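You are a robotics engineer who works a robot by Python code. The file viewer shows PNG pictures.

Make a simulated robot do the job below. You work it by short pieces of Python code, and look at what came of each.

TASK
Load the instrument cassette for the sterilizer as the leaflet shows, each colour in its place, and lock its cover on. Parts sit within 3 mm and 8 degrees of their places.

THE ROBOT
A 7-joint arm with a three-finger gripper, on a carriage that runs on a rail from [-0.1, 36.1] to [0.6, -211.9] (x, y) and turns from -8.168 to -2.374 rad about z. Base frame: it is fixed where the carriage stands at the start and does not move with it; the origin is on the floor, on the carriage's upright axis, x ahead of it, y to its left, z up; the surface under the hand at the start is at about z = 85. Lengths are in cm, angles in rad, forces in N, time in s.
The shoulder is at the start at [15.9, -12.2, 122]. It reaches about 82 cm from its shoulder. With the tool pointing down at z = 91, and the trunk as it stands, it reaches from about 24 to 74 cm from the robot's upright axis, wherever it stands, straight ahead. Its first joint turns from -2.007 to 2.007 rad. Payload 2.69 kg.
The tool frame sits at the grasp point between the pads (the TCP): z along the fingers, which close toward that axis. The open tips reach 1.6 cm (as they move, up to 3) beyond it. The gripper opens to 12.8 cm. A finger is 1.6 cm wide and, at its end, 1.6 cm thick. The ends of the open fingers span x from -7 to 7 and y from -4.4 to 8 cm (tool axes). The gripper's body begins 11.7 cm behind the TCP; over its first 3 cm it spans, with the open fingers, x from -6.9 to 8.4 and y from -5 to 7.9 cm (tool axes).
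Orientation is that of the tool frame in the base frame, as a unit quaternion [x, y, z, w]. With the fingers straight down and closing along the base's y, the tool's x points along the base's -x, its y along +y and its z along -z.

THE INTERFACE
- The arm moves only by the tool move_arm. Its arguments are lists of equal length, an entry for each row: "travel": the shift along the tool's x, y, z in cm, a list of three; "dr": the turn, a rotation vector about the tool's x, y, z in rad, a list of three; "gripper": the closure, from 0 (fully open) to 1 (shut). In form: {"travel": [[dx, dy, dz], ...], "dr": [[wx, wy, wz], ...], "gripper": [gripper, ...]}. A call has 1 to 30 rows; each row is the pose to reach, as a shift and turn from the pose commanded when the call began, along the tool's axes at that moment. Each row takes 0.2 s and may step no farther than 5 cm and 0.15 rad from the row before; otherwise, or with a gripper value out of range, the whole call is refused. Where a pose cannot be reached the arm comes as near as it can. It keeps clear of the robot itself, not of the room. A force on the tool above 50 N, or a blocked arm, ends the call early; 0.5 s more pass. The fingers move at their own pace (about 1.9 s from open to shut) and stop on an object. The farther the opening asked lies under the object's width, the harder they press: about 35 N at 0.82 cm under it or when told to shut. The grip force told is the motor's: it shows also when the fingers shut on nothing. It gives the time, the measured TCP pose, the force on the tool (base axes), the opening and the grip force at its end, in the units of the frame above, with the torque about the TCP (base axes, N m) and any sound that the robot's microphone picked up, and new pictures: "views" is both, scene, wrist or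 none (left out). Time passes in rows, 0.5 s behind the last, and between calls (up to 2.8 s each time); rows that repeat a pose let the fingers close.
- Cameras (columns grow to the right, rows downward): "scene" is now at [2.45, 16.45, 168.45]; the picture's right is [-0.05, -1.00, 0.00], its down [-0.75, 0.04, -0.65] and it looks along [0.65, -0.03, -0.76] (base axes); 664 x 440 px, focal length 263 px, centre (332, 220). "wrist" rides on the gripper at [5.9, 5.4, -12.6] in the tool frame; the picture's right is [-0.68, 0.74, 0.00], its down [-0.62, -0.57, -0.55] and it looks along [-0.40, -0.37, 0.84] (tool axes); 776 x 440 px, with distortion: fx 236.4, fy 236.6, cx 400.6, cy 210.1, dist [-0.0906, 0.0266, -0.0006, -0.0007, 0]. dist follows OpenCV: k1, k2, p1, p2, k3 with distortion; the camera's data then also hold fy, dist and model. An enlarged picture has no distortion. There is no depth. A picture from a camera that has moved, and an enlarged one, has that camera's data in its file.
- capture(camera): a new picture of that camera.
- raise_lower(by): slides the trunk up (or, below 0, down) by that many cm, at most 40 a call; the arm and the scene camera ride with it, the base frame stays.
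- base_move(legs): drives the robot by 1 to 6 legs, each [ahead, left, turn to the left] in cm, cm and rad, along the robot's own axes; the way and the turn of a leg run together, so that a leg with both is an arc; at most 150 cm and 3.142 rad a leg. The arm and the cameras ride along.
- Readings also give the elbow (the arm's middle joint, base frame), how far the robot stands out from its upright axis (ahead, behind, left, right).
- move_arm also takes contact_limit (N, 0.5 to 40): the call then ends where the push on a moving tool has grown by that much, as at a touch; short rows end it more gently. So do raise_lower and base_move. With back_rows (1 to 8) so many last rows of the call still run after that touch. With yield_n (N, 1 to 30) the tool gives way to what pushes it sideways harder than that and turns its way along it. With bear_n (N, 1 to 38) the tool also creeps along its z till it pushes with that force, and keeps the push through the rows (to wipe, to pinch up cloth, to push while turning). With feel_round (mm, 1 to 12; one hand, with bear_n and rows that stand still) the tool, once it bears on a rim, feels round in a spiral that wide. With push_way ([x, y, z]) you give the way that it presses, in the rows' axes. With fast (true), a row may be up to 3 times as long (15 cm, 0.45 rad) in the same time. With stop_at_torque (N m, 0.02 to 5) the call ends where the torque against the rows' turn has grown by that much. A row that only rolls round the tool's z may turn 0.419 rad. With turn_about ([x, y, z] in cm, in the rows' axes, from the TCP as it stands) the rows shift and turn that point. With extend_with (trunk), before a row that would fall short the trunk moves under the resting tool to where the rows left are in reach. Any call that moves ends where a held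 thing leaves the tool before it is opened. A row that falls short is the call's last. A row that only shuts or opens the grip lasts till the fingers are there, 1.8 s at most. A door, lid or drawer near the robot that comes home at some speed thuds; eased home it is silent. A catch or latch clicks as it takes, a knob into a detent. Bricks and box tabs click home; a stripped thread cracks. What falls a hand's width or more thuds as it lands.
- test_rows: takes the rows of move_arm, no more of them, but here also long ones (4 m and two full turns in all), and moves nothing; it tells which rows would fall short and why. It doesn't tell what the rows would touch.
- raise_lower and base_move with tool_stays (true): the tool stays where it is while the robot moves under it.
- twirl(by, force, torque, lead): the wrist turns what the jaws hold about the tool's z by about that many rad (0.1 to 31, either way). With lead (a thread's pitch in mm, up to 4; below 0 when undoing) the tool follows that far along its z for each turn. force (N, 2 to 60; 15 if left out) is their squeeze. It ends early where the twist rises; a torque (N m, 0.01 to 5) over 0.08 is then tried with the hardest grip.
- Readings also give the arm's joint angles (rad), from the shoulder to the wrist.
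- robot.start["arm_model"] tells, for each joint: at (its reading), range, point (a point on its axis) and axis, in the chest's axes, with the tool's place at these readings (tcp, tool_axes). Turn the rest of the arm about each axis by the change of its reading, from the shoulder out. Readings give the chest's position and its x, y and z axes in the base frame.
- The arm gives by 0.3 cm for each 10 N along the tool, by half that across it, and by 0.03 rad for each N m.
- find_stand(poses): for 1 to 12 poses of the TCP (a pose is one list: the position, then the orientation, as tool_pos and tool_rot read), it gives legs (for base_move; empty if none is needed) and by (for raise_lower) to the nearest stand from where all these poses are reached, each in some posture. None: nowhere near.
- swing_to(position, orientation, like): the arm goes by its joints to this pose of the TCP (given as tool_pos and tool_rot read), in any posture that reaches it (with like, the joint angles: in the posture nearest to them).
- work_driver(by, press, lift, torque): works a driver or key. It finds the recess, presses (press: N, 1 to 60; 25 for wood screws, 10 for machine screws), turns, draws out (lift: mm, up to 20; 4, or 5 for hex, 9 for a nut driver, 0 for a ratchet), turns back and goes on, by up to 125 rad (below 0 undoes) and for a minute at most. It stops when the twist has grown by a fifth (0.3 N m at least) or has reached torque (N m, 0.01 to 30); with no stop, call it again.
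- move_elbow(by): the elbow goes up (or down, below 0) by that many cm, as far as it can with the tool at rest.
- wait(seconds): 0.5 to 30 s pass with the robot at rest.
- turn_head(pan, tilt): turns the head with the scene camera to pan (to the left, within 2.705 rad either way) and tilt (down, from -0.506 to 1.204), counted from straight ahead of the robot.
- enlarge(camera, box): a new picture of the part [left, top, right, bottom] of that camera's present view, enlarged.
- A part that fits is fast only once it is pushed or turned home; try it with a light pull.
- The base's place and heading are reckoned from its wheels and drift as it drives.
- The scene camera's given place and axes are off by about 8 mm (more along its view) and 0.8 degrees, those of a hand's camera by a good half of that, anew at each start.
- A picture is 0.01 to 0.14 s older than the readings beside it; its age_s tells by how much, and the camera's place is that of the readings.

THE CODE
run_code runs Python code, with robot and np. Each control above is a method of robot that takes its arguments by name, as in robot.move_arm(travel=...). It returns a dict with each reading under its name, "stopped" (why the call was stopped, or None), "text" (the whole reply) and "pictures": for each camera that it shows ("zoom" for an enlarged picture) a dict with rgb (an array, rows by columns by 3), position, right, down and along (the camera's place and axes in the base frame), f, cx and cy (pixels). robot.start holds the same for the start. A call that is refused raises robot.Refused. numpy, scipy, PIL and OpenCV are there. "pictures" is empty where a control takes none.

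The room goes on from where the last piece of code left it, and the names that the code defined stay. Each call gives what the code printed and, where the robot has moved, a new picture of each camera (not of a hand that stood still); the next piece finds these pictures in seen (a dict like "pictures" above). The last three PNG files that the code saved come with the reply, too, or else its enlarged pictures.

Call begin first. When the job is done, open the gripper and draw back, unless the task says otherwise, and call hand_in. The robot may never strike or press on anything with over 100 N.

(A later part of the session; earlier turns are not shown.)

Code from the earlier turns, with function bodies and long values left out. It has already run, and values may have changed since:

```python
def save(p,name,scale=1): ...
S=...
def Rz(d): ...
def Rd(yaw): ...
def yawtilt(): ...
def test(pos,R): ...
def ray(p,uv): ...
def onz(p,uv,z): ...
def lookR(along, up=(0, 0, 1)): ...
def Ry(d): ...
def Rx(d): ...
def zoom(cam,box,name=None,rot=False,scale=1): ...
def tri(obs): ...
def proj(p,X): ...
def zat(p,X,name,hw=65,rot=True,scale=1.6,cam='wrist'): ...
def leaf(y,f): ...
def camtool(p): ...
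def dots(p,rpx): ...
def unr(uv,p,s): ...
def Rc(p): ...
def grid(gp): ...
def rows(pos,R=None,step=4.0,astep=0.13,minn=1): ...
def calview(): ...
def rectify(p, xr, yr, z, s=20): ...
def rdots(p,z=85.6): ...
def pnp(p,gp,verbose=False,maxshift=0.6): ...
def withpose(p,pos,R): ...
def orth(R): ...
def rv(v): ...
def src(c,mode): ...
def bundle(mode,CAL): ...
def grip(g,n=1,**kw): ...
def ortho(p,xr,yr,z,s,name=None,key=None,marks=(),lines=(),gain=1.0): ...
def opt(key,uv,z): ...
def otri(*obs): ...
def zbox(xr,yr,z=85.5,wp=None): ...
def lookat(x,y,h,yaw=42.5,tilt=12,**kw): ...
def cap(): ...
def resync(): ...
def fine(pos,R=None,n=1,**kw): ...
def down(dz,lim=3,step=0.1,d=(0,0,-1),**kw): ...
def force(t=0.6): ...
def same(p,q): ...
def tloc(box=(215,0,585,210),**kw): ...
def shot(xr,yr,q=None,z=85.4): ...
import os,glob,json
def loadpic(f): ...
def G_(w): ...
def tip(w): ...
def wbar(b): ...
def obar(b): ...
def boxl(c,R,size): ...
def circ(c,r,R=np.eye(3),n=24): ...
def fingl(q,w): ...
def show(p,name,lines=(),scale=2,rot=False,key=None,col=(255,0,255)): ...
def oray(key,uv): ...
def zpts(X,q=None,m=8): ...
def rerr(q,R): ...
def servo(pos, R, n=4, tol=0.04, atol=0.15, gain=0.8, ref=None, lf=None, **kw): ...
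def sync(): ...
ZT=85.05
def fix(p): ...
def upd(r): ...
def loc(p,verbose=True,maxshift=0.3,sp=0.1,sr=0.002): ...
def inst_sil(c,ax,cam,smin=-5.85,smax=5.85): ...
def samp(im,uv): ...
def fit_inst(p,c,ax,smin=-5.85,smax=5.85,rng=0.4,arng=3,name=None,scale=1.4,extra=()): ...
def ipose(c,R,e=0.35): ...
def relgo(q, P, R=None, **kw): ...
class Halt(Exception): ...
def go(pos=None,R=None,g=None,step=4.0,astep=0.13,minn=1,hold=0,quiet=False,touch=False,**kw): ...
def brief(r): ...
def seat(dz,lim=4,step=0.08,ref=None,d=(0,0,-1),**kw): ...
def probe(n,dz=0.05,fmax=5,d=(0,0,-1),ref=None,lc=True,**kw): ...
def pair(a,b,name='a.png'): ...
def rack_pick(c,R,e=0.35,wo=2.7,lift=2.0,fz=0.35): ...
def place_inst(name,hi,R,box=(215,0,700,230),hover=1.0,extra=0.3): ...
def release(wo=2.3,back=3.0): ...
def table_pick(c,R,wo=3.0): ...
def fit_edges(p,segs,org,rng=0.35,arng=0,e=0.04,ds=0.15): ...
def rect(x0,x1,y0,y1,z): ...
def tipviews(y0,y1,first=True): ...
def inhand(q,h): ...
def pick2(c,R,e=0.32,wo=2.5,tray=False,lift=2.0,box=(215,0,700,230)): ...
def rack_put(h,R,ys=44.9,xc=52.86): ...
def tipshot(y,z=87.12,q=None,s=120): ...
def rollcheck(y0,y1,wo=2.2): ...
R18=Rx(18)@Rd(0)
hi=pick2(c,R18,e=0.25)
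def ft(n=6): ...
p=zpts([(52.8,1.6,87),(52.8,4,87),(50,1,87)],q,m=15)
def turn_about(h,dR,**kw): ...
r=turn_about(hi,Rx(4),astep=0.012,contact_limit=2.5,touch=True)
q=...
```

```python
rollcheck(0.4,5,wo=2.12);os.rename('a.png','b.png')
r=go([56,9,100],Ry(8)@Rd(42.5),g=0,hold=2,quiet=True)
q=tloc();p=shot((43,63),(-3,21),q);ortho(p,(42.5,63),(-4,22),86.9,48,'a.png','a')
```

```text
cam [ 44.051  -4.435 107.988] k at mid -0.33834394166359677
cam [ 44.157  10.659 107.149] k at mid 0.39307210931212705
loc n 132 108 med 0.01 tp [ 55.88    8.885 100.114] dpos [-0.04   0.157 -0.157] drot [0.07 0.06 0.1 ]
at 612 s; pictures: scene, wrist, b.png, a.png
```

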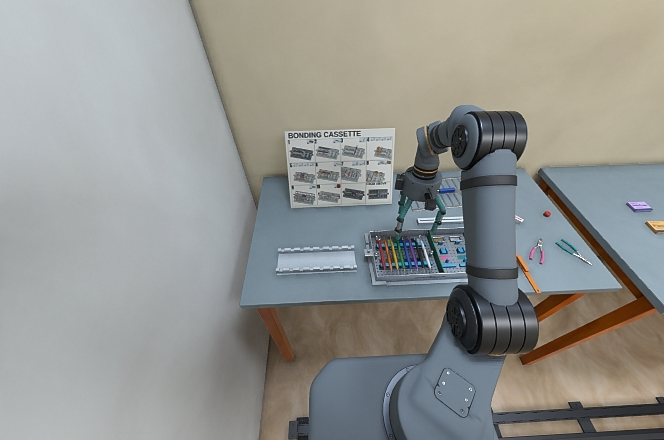

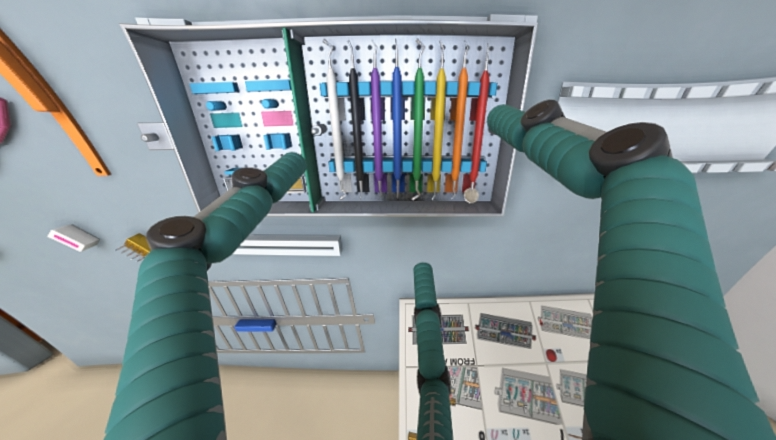

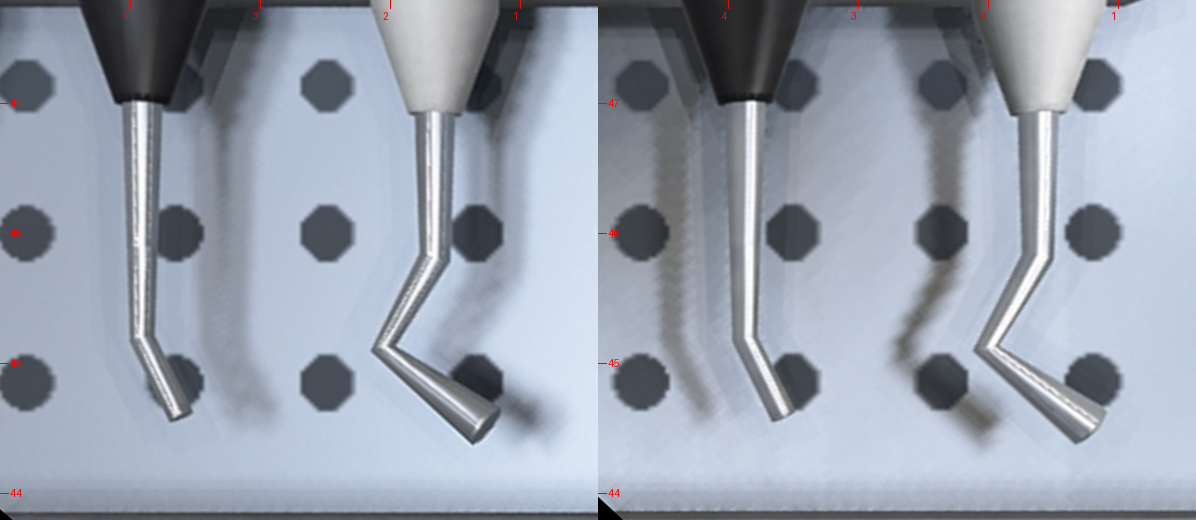

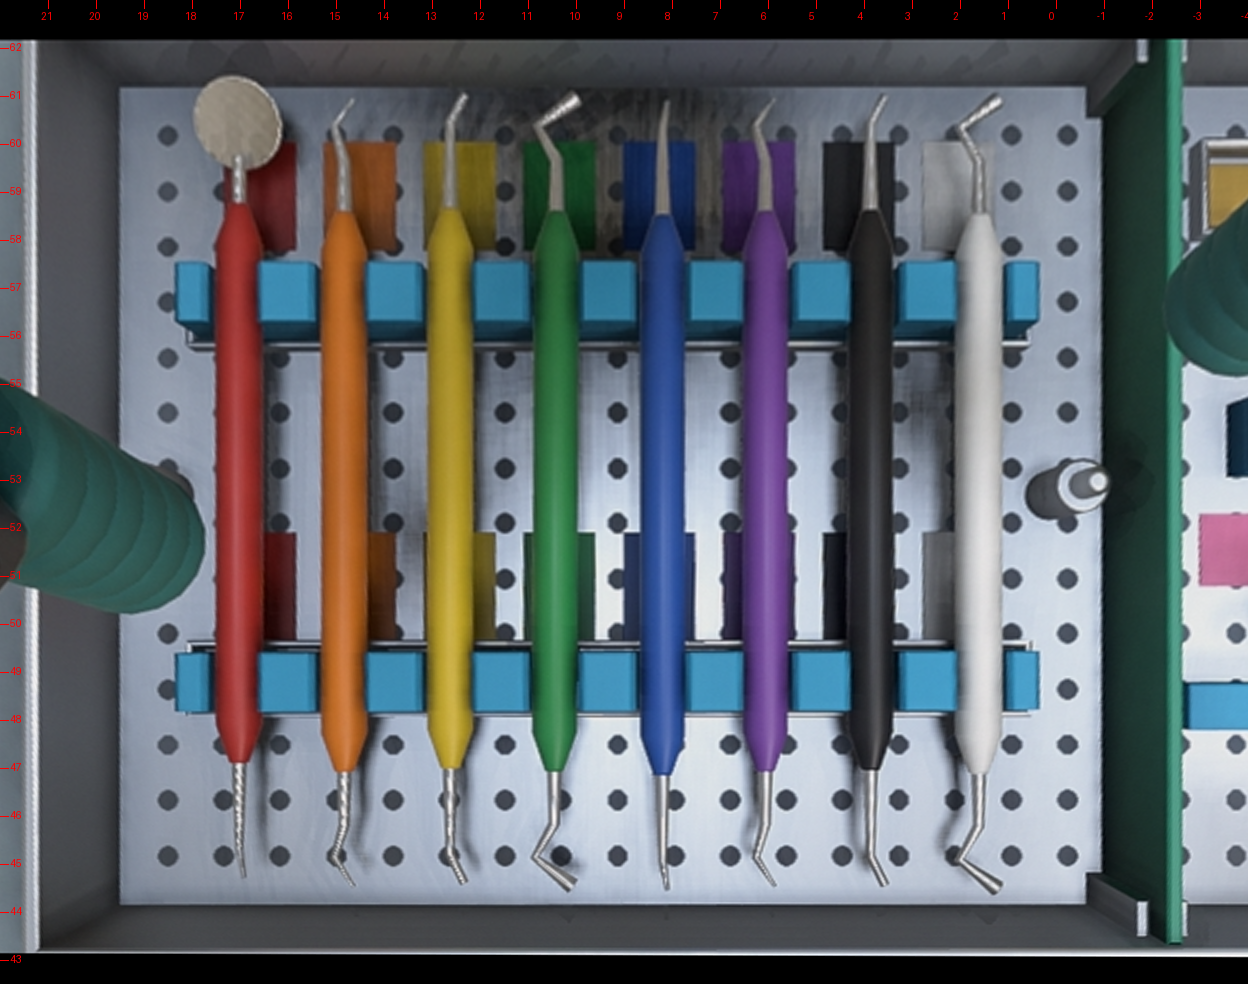

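```python
r=go([54,-4,101],Rd(42.5),g=0.2,hold=1,quiet=True);q=tloc()
r=upd(robot.base_move(legs=[[0,-30,0]],tool_stays=True));print(r['stopped'],r['robot x, y, heading'],r['chest position']);resync()
q2=tloc(maxshift=0.55,sp=0.5,sr=0.01)
r=go([52,-31,101],Ry(8)@Rd(42.5),g=0,hold=2,quiet=True)
B1=shot((36,60),(-36,-26));a=ortho(B1,(36,60),(-35,-27),85.4,45,None,'B1')
r=go([48,-24,99],Rd(-47.5),g=0,hold=2,quiet=True)
B2=shot((36,60),(-36,-26));b=ortho(B2,(36,60),(-35,-27),85.4,45,None,'B2');pair(a,b)
```

```text
loc n 132 117 med 0.01 tp [ 53.941  -4.009 100.787] dpos [ 0.043 -0.041  0.076] drot [ 0.14 -0.04  0.12]
None [0.32, -9.26, 0.005] [0.02, -9.51, 121.44]
loc n 130 120 med 0.01 tp [ 53.914  -3.746 100.805] dpos [-0.005 -0.061 -0.059] drot [-0.08 -0.05  0.11]
at 625 s; pictures: scene, wrist, a.png
```

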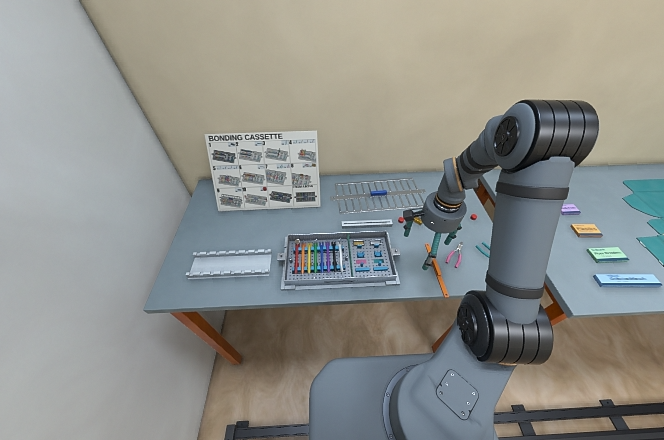

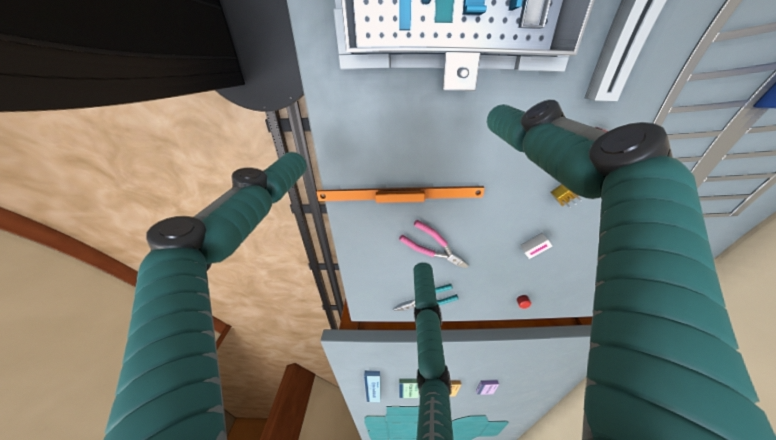

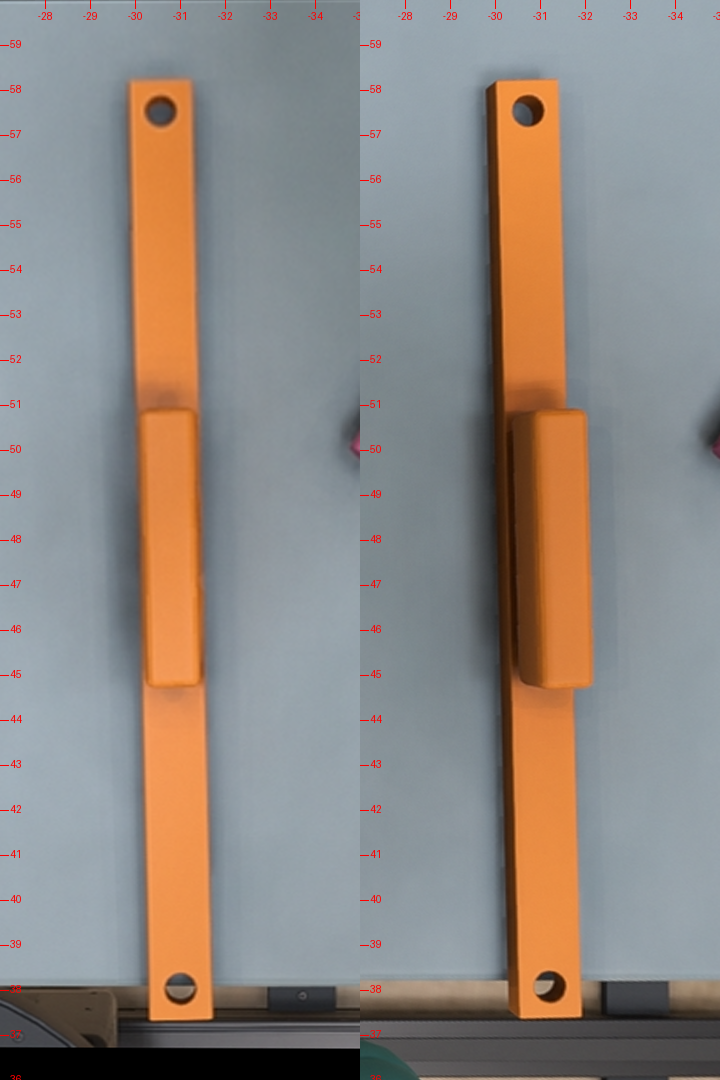

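```python
def segs_of(L): return [(l[i],l[i+1]) for l in L for i in range(len(l)-1)]
def barmodel(c,R):  # c: centre of the strip's top face, R columns: along, across, up
    P=lambda a,b,z=0:np.array(c)+R@[a,b,z]
    L=[[P(3.2,0.7),P(10.42,0.7),P(10.42,-0.7),P(3.2,-0.7)],circ(P(9.7,0),0.35,R,12)]
    return L
cb=np.array([47.8,-30.78,85.45]);R=Rd(1.3)
P=cb-obar(1.2)*R[:,1];P[2]=85.68+tip(2.13)
r=go(P+[0,0,7],R,g=G_(3.4),quiet=True)
r=go(P+[0,0,1.6],R,step=1.5,hold=1,quiet=True)
q=cap();Rb=Rz(181.3);p=zpts([cb+Rb@[s,0,0] for s in(0,11)],q,m=12)
v,L=fit_edges(p,segs_of(barmodel(cb,Rb)),cb,rng=0.35);show(p,'b.png',L+fingl(q,3.4),scale=1.2)
cb[:2]+=v[:2];P=cb-obar(1.2)*R[:,1];P[2]=85.68+tip(2.13)
r=relgo(q,P,R,step=0.3,contact_limit=3)
r=grip(G_(1.7),3);brief(r);q0=cap()
r=go(S['cp']+[0,0,2],step=0.5,contact_limit=6)
hb=q0['tR'].T@(cb-q0['tp']);print(hb);hb[1]=0.44
q=cap();FL=np.diag([1.,-1,-1]);cc=q['tp']+q['tR']@hb;p=zpts([cc+q['tR']@[s,0,0] for s in(0,11)],q,m=12)
v,L=fit_edges(p,segs_of(barmodel(cc,q['tR']@FL)),cc,rng=0.25,arng=1);show(p,'a.png',L,scale=1.6)
print(hb+q['tR'].T@[v[0],v[1],0])
```

```text
edge fit [ 0.11 -0.02  0.  ] score 2.27 n 129
t 629.6 pos [ 47.88 -31.52  88.4 ] cmd [ 47.8  -31.3   88.54] yaw/tilt [1.4 0.2] F [0.1, 0.6, -0.3] T [0.0, -0.02, -0.01] w 3.37 ff 0.1 j7 -0.379
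t 630.8 pos [ 47.88 -31.52  88.39] cmd [ 47.8  -31.3   88.54] yaw/tilt [1.4 0.2] F [-0.01, -0.06, 0.0] T [0.0, 0.02, -0.02] w 2.14 ff 12.0 j7 -0.379
t 632.0 pos [ 47.71 -31.37  90.43] cmd [ 47.8  -31.3   90.54] yaw/tilt [1.4 0.2] F [0.5, -0.1, -0.4] T [-0.03, -0.01, -0.03] w 2.14 ff 11.7 j7 -0.391
[-0.003  0.562  3.056]
edge fit [-0.05 -0.04 -0.19] score 2.06 n 129
[0.046 0.405 3.056]
at 632 s; pictures: scene, wrist, b.png, a.png
```

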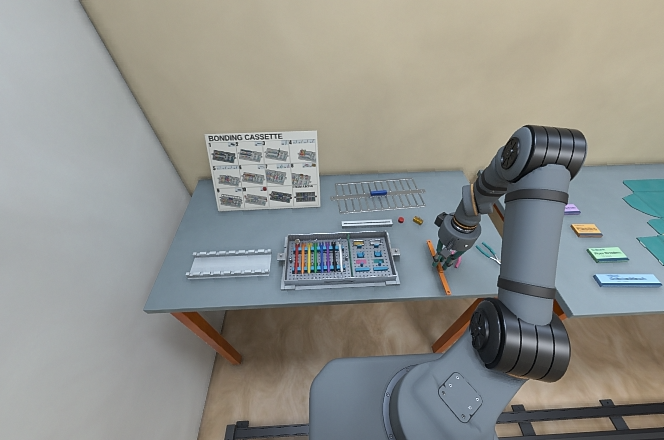

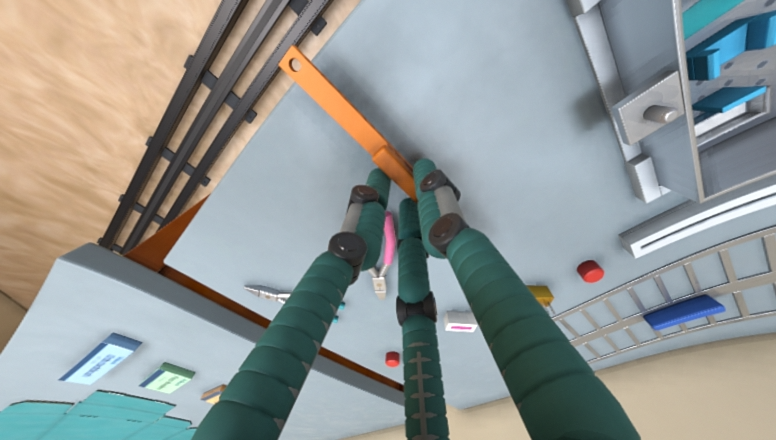

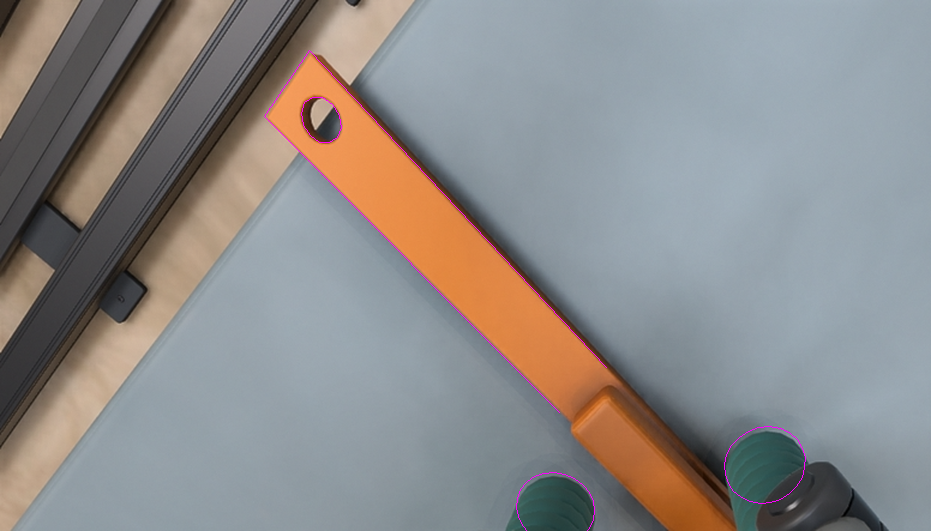

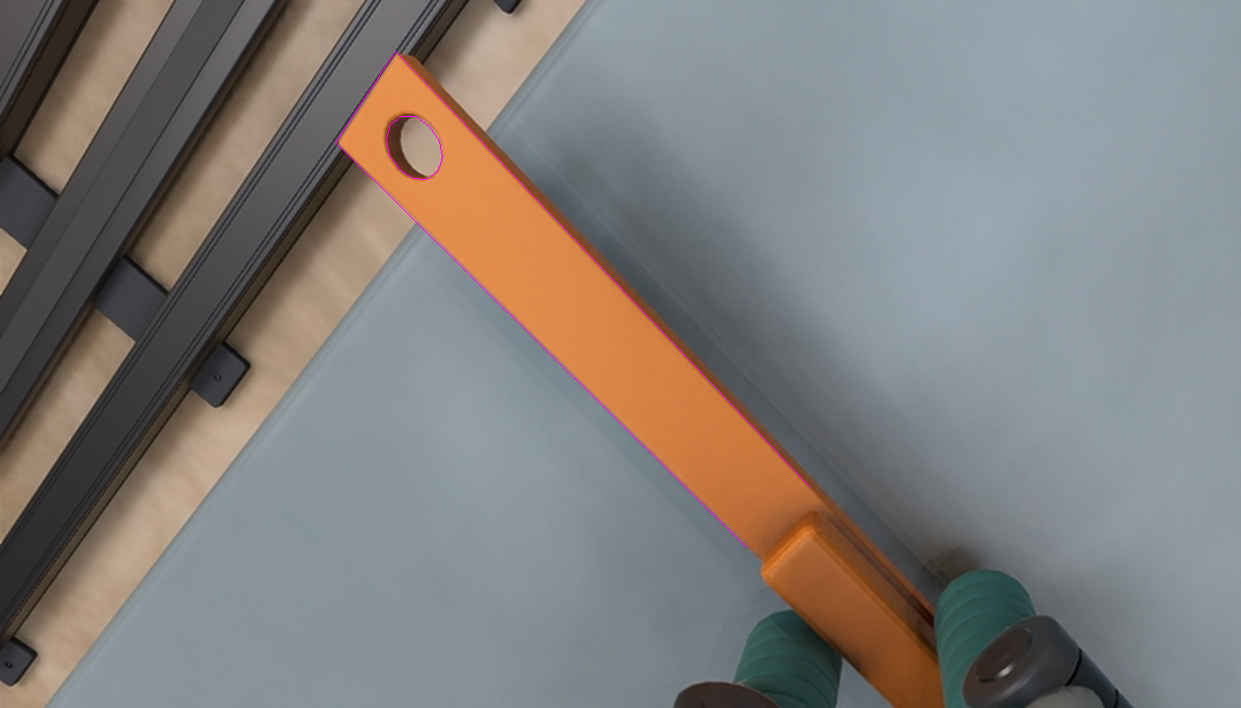

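```python
hb=np.array([0.04,0.43,2.99]);R=Rd(90.2);cs=np.array([52.83,9.34,87.9]);P=cs-R@hb
r=go(S['cp']+[0,0,6.5],quiet=True,step=2)
r=go(P+[0,0,6],R,step=3,quiet=True)
r=go(P+[0,0,2.1],R,step=1.2,hold=1)
BX=(200,0,620,200)
q=servo(P+[0,0,2.1],R,ref=hb,n=2,tol=0.08,atol=0.3,box=BX)
r=go(S['cp']-[0,0,0.95],step=0.15,contact_limit=2.5,quiet=True)
q=servo(P+[0,0,1.1],R,ref=hb,n=6,tol=0.035,atol=0.15,box=BX)
cc=q['tp']+q['tR']@hb;p=zpts([cc+q['tR']@[s,0,0] for s in(8,11)],q,m=12)
show(p,'a.png',barmodel(cc,q['tR']@FL)+[circ([52.83,-0.35,88.35],0.2),circ([52.83,-0.35,87.5],0.6)],scale=1.5)
```

```text
t 638.1 pos [53.32  9.14 93.01] cmd [53.26  9.38 92.99] yaw/tilt [90.2  0.2] F [0.3, -0.6, -0.7] T [0.04, -0.01, 0.0] w 2.14 ff 11.6 j7 -1.121
  servo 0 err [-0.015 -0.191 -0.012] rot [-0.06 -0.17  0.07] nd 57
  servo 1 err [-0.027 -0.12   0.022] rot [-0.05 -0.21  0.1 ] nd 55
  servo 2 err [-0.049  0.08   0.025] rot [-0.07  0.37  0.1 ] nd 59
  servo 0 err [-0.019  0.141 -0.021] rot [-0.06  0.29  0.08] nd 53
  servo 1 err [0.094 0.074 0.025] rot [0.   0.24 0.15] nd 54
  servo 2 err [ 0.067 -0.038  0.01 ] rot [ 0.01 -0.33  0.13] nd 54
  servo 3 err [-0.017 -0.029  0.006] rot [-0.02 -0.24 -0.23] nd 53
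  servo 4 err [-0.08  -0.004 -0.01 ] rot [-0.02  0.32 -0.25] nd 52
  servo 5 err [ 0.001 -0.006 -0.027] rot [ 0.01 -0.05  0.06] nd 54
at 644 s; pictures: scene, wrist, a.png
```

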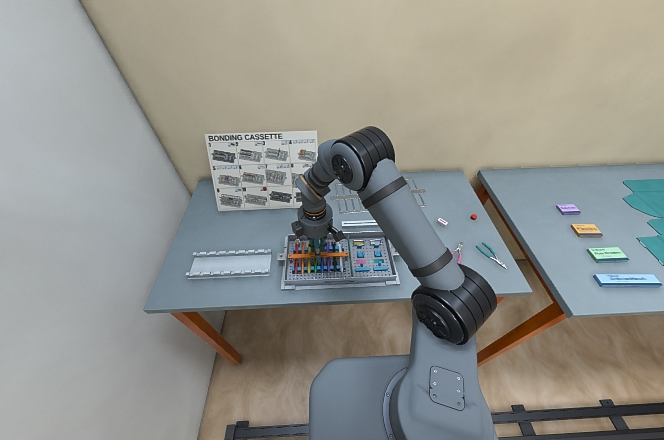

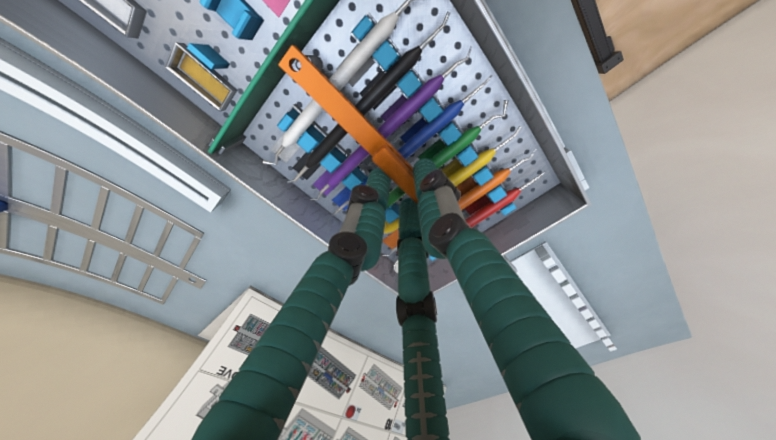

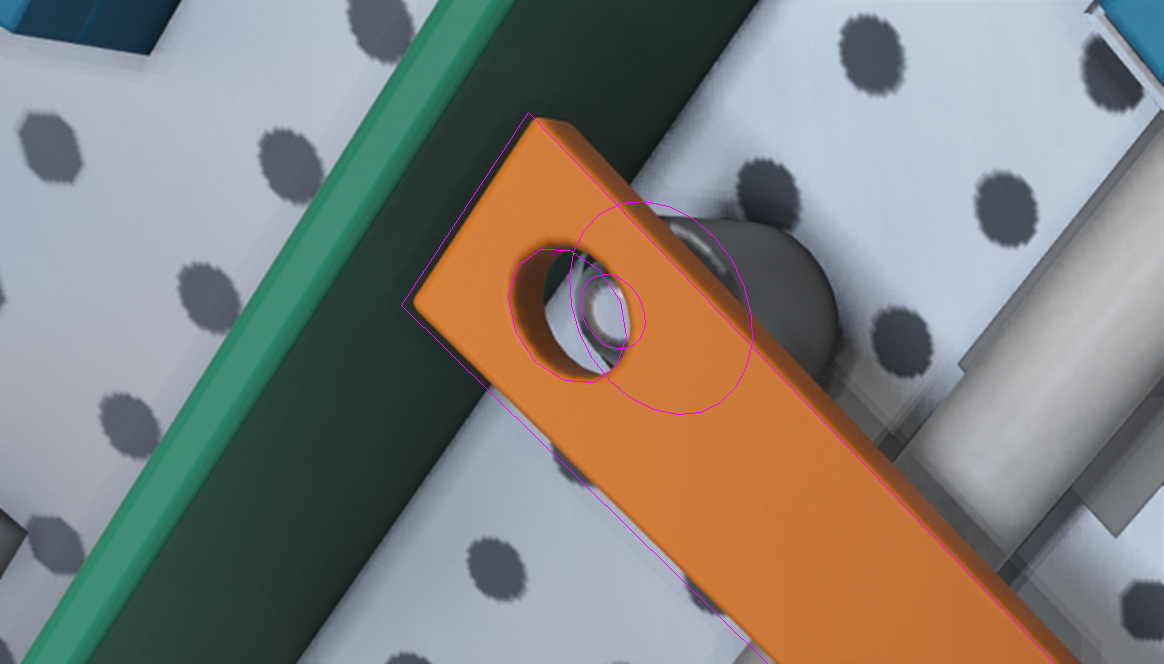

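```python
q=seat(1.4,4,step=0.06,ref=hb,box=BX)
cc=q['tp']+q['tR']@hb;p=zpts([cc+q['tR']@[s,0,0] for s in(8,11)],q,m=12)
show(p,'a.png',barmodel(cc,q['tR']@FL),scale=1.2)
```

```text
t 648.5 pos [53.22  9.26 90.93] cmd [53.26  9.51 90.62] yaw/tilt [90.1  0.2] F [0.6, 0.7, 1.4] T [-0.07, 0.03, 0.02] w 2.14 ff 11.7 j7 -1.105
   > heard: snap
   > stopped in row 22: the force on the tool changed by as much as was asked; the commanded pose now lies on the row's line, as far along as the tool got
ref at [52.842  9.37  87.933] F [ 0.13 -0.01  0.13] T [-0.05, 0.06, -0.03] nd 53
at 649 s; pictures: scene, wrist, a.png
```

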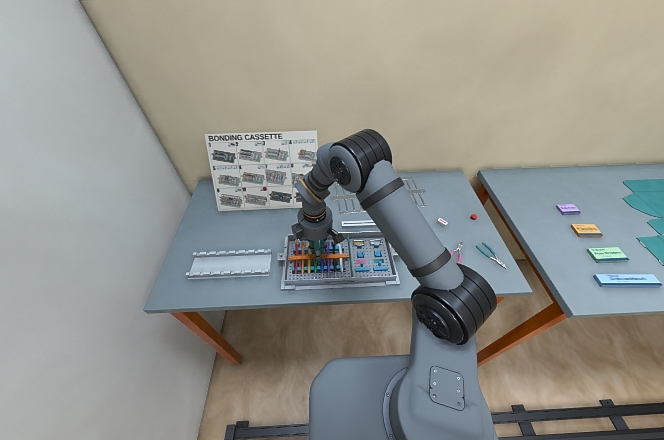

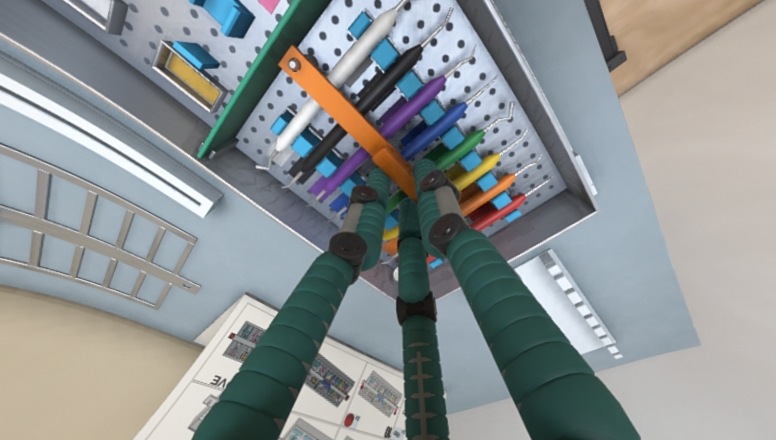

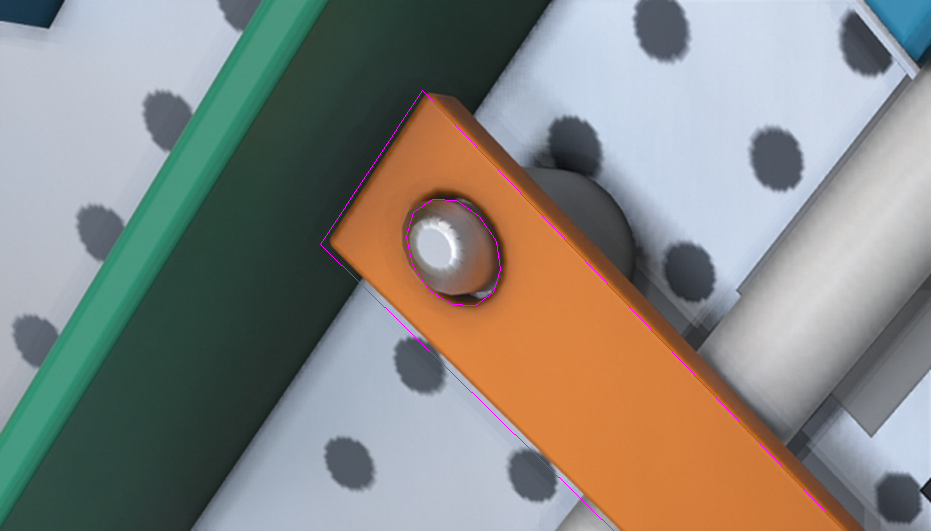

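```python
q=probe(3,0.1,4,ref=hb,box=BX);q=probe(6,0.1,2,d=(0,0,1),ref=hb,box=BX)
r=go(S['cp']-[0,0,0.08],quiet=True)
r=grip(G_(3.0),2);r=go(S['cp']+[0,0,8],step=1.5,quiet=True)
r=go([56,-44,98],Ry(8)@Rd(42.5),g=0,hold=2,quiet=True)
P1=shot((45,61),(-58,-33));a=ortho(P1,(44,61),(-59,-33),85.5,56,'a.png','P1')
r=go([53,-38,97],Rd(-47.5),g=0,hold=2,quiet=True)
P2=shot((45,61),(-58,-33));b=ortho(P2,(44,61),(-59,-33),85.5,56,'b.png','P2')
```

```text
cmd [53.35  9.34 90.86] at [52.84  9.37 87.93] F [ 0.79 -0.15  2.54] T [-0.04, 0.02, 0.0]
cmd [53.35  9.34 90.76] at [52.84  9.37 87.93] F [ 1.65 -0.65  4.58] T [-0.11, 0.03, -0.04]
cmd [53.35  9.34 90.86] at [52.84  9.37 87.93] F [ 0.21 -0.01  2.84] T [-0.03, -0.02, 0.0]
cmd [53.35  9.34 90.96] at [52.85  9.37 87.93] F [ 0.29 -0.31  2.3 ] T [-0.05, 0.03, -0.03]
cmd [53.35  9.34 91.06] at [52.84  9.37 87.93] F [ 2.31 -0.13 -2.27] T [-0.04, -0.03, 0.0]
at 663 s; pictures: scene, wrist, a.png, b.png
```

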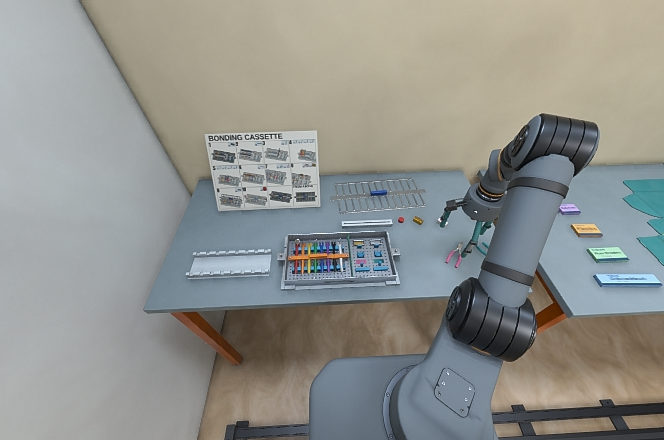

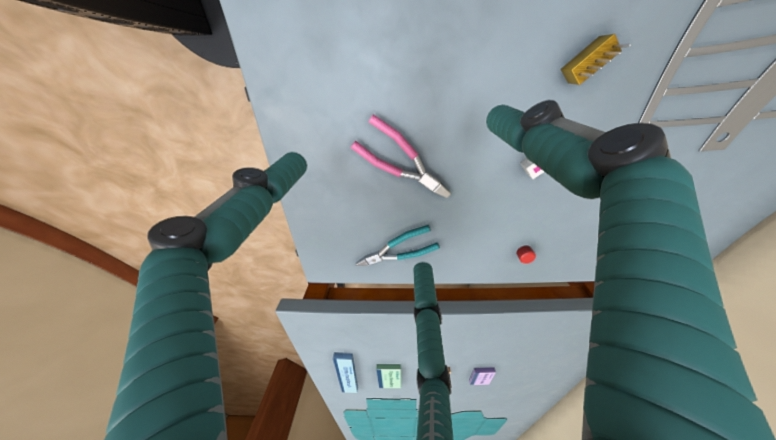

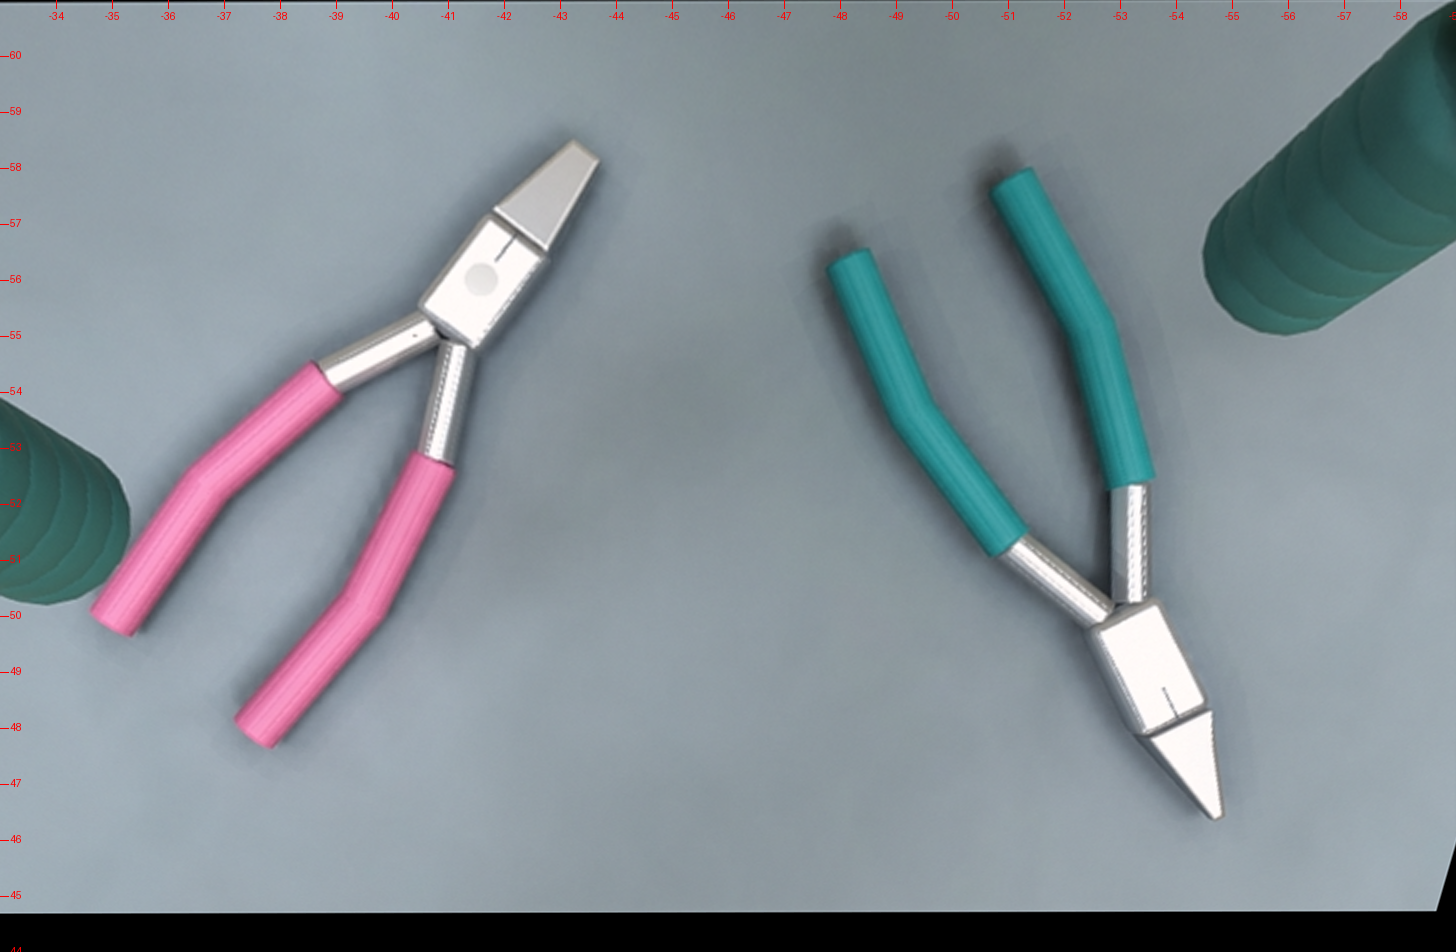

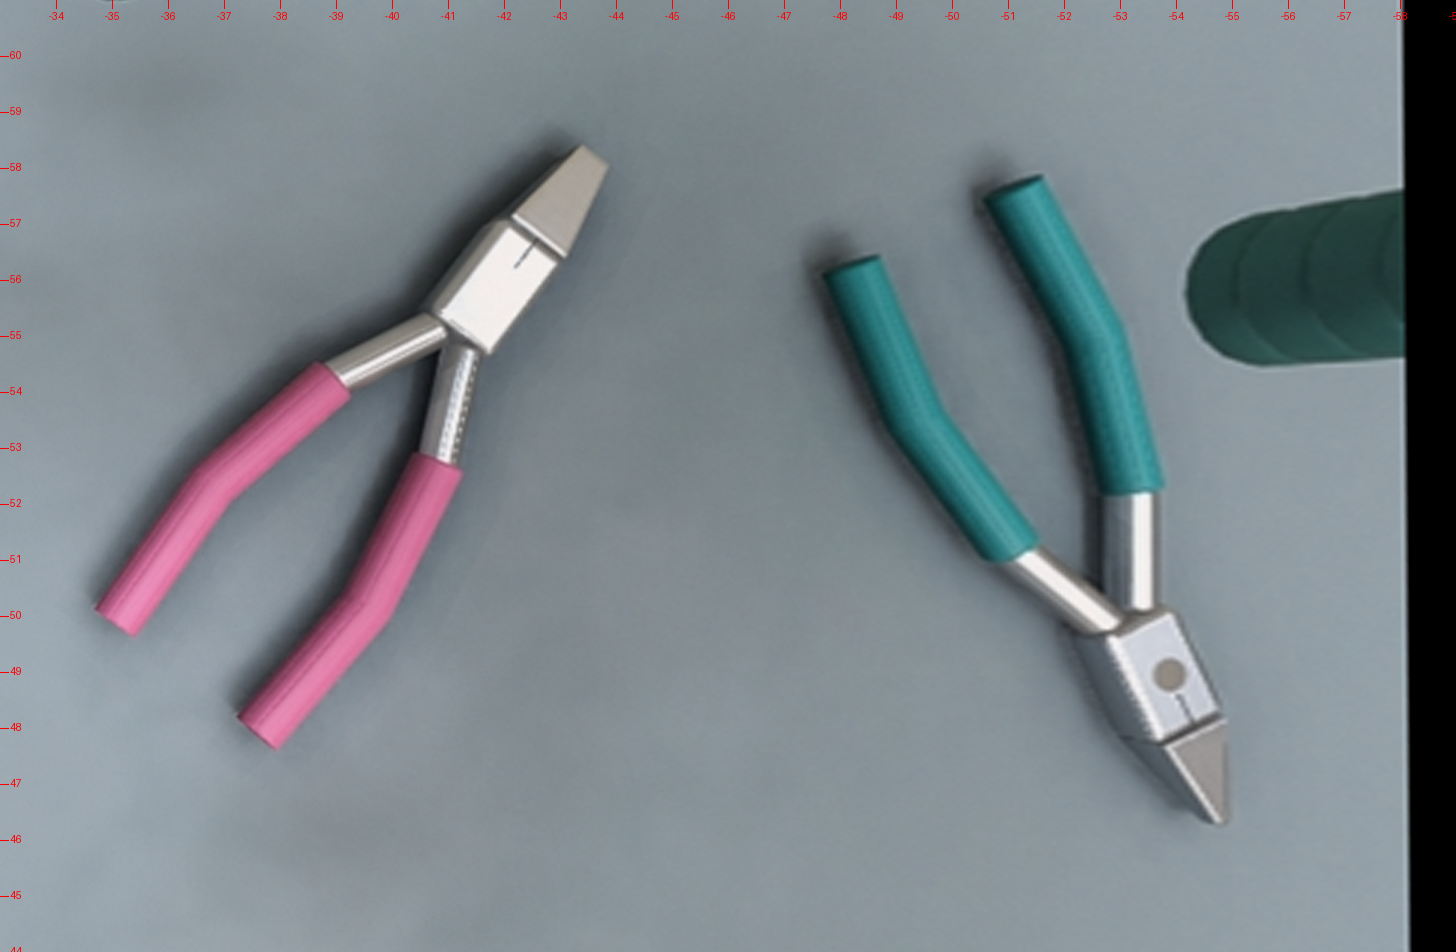

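```python
PR=0.43
def plier_segs(piv,Rp,cam):
    # piv: pivot at handle-centre height; Rp columns: toward the nose, left, up
    P=lambda u,v,z=0:np.array(piv)+Rp@[u,v,z];out=[]
    for s in(1,-1):
        for A,Bb,r in((P(-2.98,1.175*s),P(-5.77,1.815*s),PR),(P(-5.77,1.815*s),P(-8.8,1.615*s),PR),(P(-1.2,0.38*s),P(-2.9,1.14*s),0.29)):
            n=np.cross(Bb-A,(A+Bb)/2-cam);n/=np.linalg.norm(n)
            out+=[(A+r*n,Bb+r*n),(A-r*n,Bb-r*n)]
        E=P(-8.8,1.615*s);d=Rp@np.array([-3.03,-0.2*s,0]);d/=np.linalg.norm(d);n=np.cross(d,E-cam);n/=np.linalg.norm(n);m=np.cross(n,d)
        if (m@(E-cam))*(d@(E-cam))>0: m=-m
        # outer arc of the end face
        k=np.sign((np.cross(n,E-cam)@m)*(np.cross(n,E-cam)@d))
        arc=[E+PR*(np.cos(t)*n+k*np.sin(t)*m) for t in np.linspace(0.3,np.pi-0.3,4)]
        out+=[(arc[i],arc[i+1]) for i in range(3)]*2
    return out
def fit_plier(q,piv,Rp,name=None,rng=0.3,arng=2,extra=()):
    piv=np.array(piv,float);X=[piv+Rp@[u,v,0] for u in(-9,3) for v in(-2,2)];p=zpts(X,q,m=8)
    org=piv+Rp@[-5.77,0,0]
    v,L=fit_edges(p,plier_segs(piv,Rp,p['position']),org,rng=rng,arng=arng)
    piv=Rz(v[2])@(piv-org)+org+[v[0],v[1],0];Rp=Rz(v[2])@Rp
    if name: show(p,name,L+list(extra)+[[piv+Rp@[u,w,0.42] for u,w in((-1,0.6),(1.05,0.6),(3,0.2),(3,-0.2),(1.05,-0.6),(-1,-0.6),(-1,0.6))]],scale=1.5,key='h')
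    return piv,Rp
def plier_grip(piv,Rp,side):
    # side=-1: right handle, +1: left handle
    hd=np.degrees(np.arctan2(Rp[1,0],Rp[0,0]));yaw=hd+(4.55 if side<0 else 175.45);R=Rd(yaw)
    knee=np.array(piv)+Rp@[-5.77,1.815*side,0]
    P=knee+R[:,1]*(1.243-1.52);P[2]=piv[2]-PR+0.07+tip(1.44);return P,R
piv=opt('P1',(481,280),85.9);piv[2]=ZT+PR;Rp=Rz(-37.5);print(piv)
P,R=plier_grip(piv,Rp,-1);print(P)
r=go(P+[0,0,7],R,g=G_(2.4),quiet=True)
r=go(P+[0,0,1.5],R,step=1.5,hold=1)
q=cap();piv,Rp=fit_plier(q,piv,Rp,'a.png',extra=fingl(q,2.4));print(piv)
```

```text
[ 55.908 -41.629  85.48 ]
[ 50.075 -39.789  87.863]
t 665.6 pos [ 50.1  -39.76  89.09] cmd [ 50.08 -39.79  89.36] yaw/tilt [-32.8   0.1] F [0.1, -0.5, -1.0] T [-0.03, 0.0, 0.01] w 2.39 ff 0.2 j7 -0.098
edge fit [ 0.01 -0.14 -0.12] score 1.24 n 228
[ 55.911 -41.774  85.48 ]
at 666 s; pictures: scene, wrist, a.png
```

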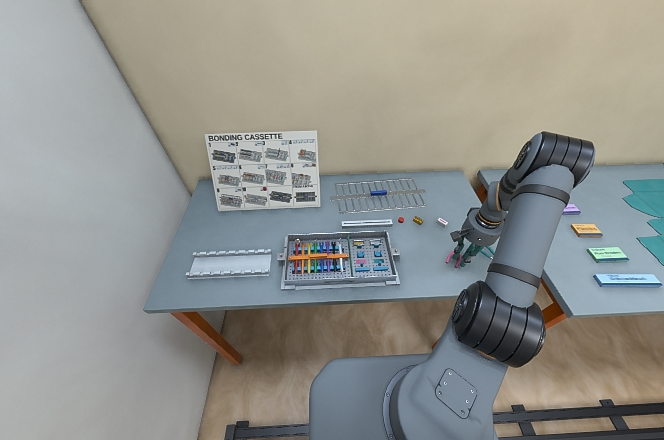

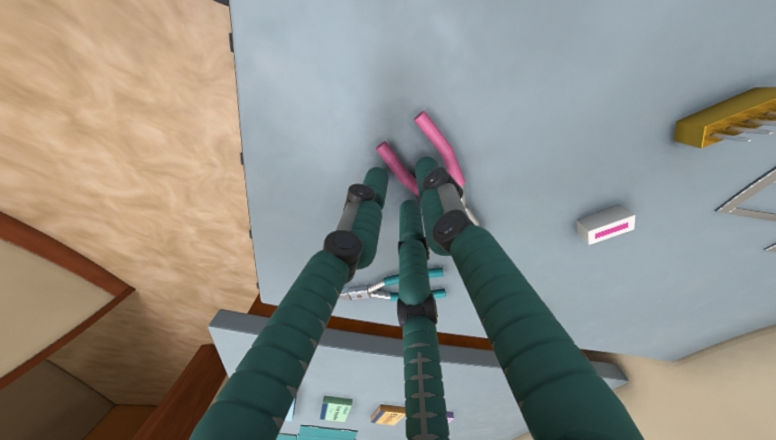

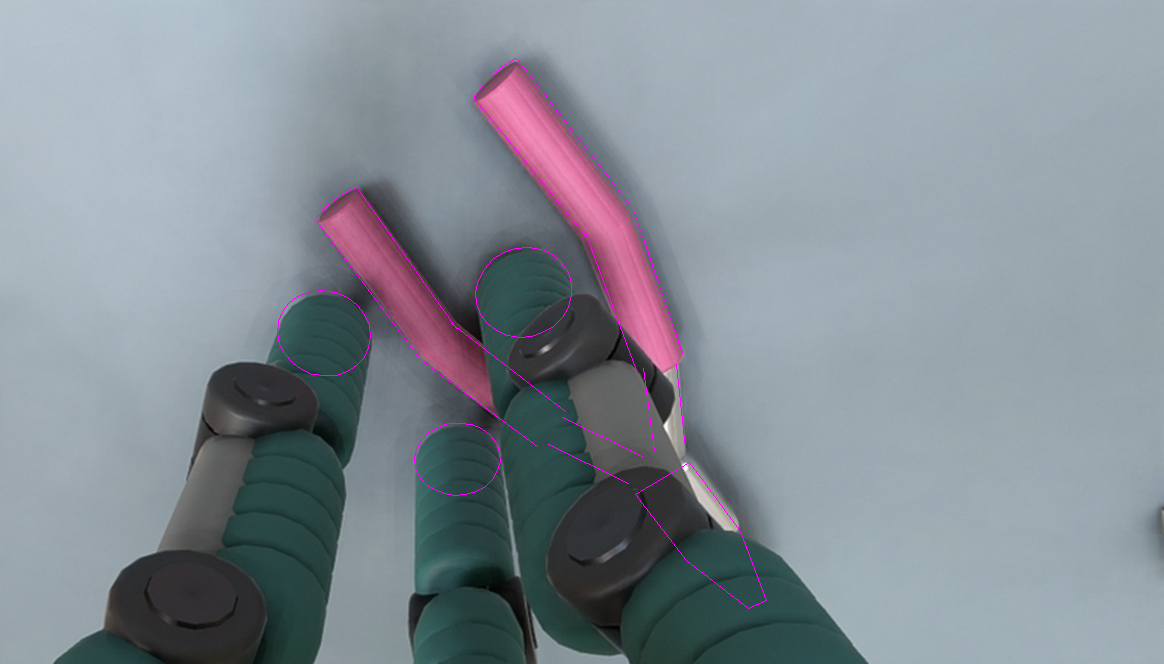

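```python
PR=0.41
def plier_pick(q,piv,Rp,side):
    P,R=plier_grip(piv,Rp,side)
    r=relgo(q,P+[0,0,0.45],R,step=0.3,contact_limit=3,quiet=True)
    q=cap();piv,Rp=fit_plier(q,piv,Rp,rng=0.2,arng=1);P,R=plier_grip(piv,Rp,side);print(P-q['tp'])
    r=relgo(q,[P[0],P[1],q['tp'][2]],quiet=True,contact_limit=3)
    r=grip(G_(1.9),1)
    r=go(S['cp']-[0,0,0.9],step=0.07,contact_limit=2,quiet=True,touch=True)
    if not r.get('bad'): raise Halt('no touch')
    r=go(S['cp']+[0,0,0.02],quiet=True)
    r=grip(G_(0.8),3);brief(r)
    q0=cap();piv[2]=q0['tp'][2]-tip(1.9)-0.03+PR;piv,Rp=fit_plier(q0,piv,Rp,'b.png',rng=0.25,arng=3)
    hp=q0['tR'].T@(piv-q0['tp']);HRp=q0['tR'].T@Rp;print(hp,HRp[:,0])
    r=go(S['cp']+[0,0,1.5],step=0.3,contact_limit=6)
    q=cap();piv,Rp=fit_plier(q,q['tp']+q['tR']@hp,q['tR']@HRp,'a.png',rng=0.15,arng=1)
    return q['tR'].T@(piv-q['tp']),q['tR'].T@Rp
hp,HRp=plier_pick(q,piv,Rp,-1);print(hp,HRp[:,0],force())
```

```text
edge fit [ 0.17 -0.1  -0.09] score 1.24 n 228
[ 0.105 -0.117 -0.555]
t 670.4 pos [ 49.9  -39.95  87.89] cmd [ 50.04 -40.04  87.79] yaw/tilt [-33.2   0.1] F [-0.5, -0.1, 0.2] T [-0.01, -0.04, -0.01] w 1.89 ff 0.0 j7 -0.086
   > stopped in row 11: the force on the tool changed by as much as was asked; the commanded pose now lies on the row's line, as far along as the tool got
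t 671.9 pos [ 50.05 -40.01  87.87] cmd [ 50.11 -39.88  88.06] yaw/tilt [-33.2   0.1] F [-0.19, 0.11, -0.32] T [0.01, -0.01, -0.01] w 1.54 ff 20.7 j7 -0.089
edge fit [-0.21 -0.02 -1.54] score 1.19 n 228
[-5.986  1.379  2.412] [-0.995 -0.104 -0.003]
t 673.3 pos [ 49.98 -39.86  89.37] cmd [ 50.11 -39.88  89.56] yaw/tilt [-33.2   0.1] F [-0.1, 0.3, -1.1] T [0.0, -0.01, 0.0] w 1.54 ff 20.0 j7 -0.096
edge fit [-0.09  0.1   0.53] score 1.16 n 228
[-5.858  1.463  2.412] [-0.995 -0.095 -0.003] [ 0.1   0.15 -0.86]
at 674 s; pictures: scene, wrist, b.png, a.png
```

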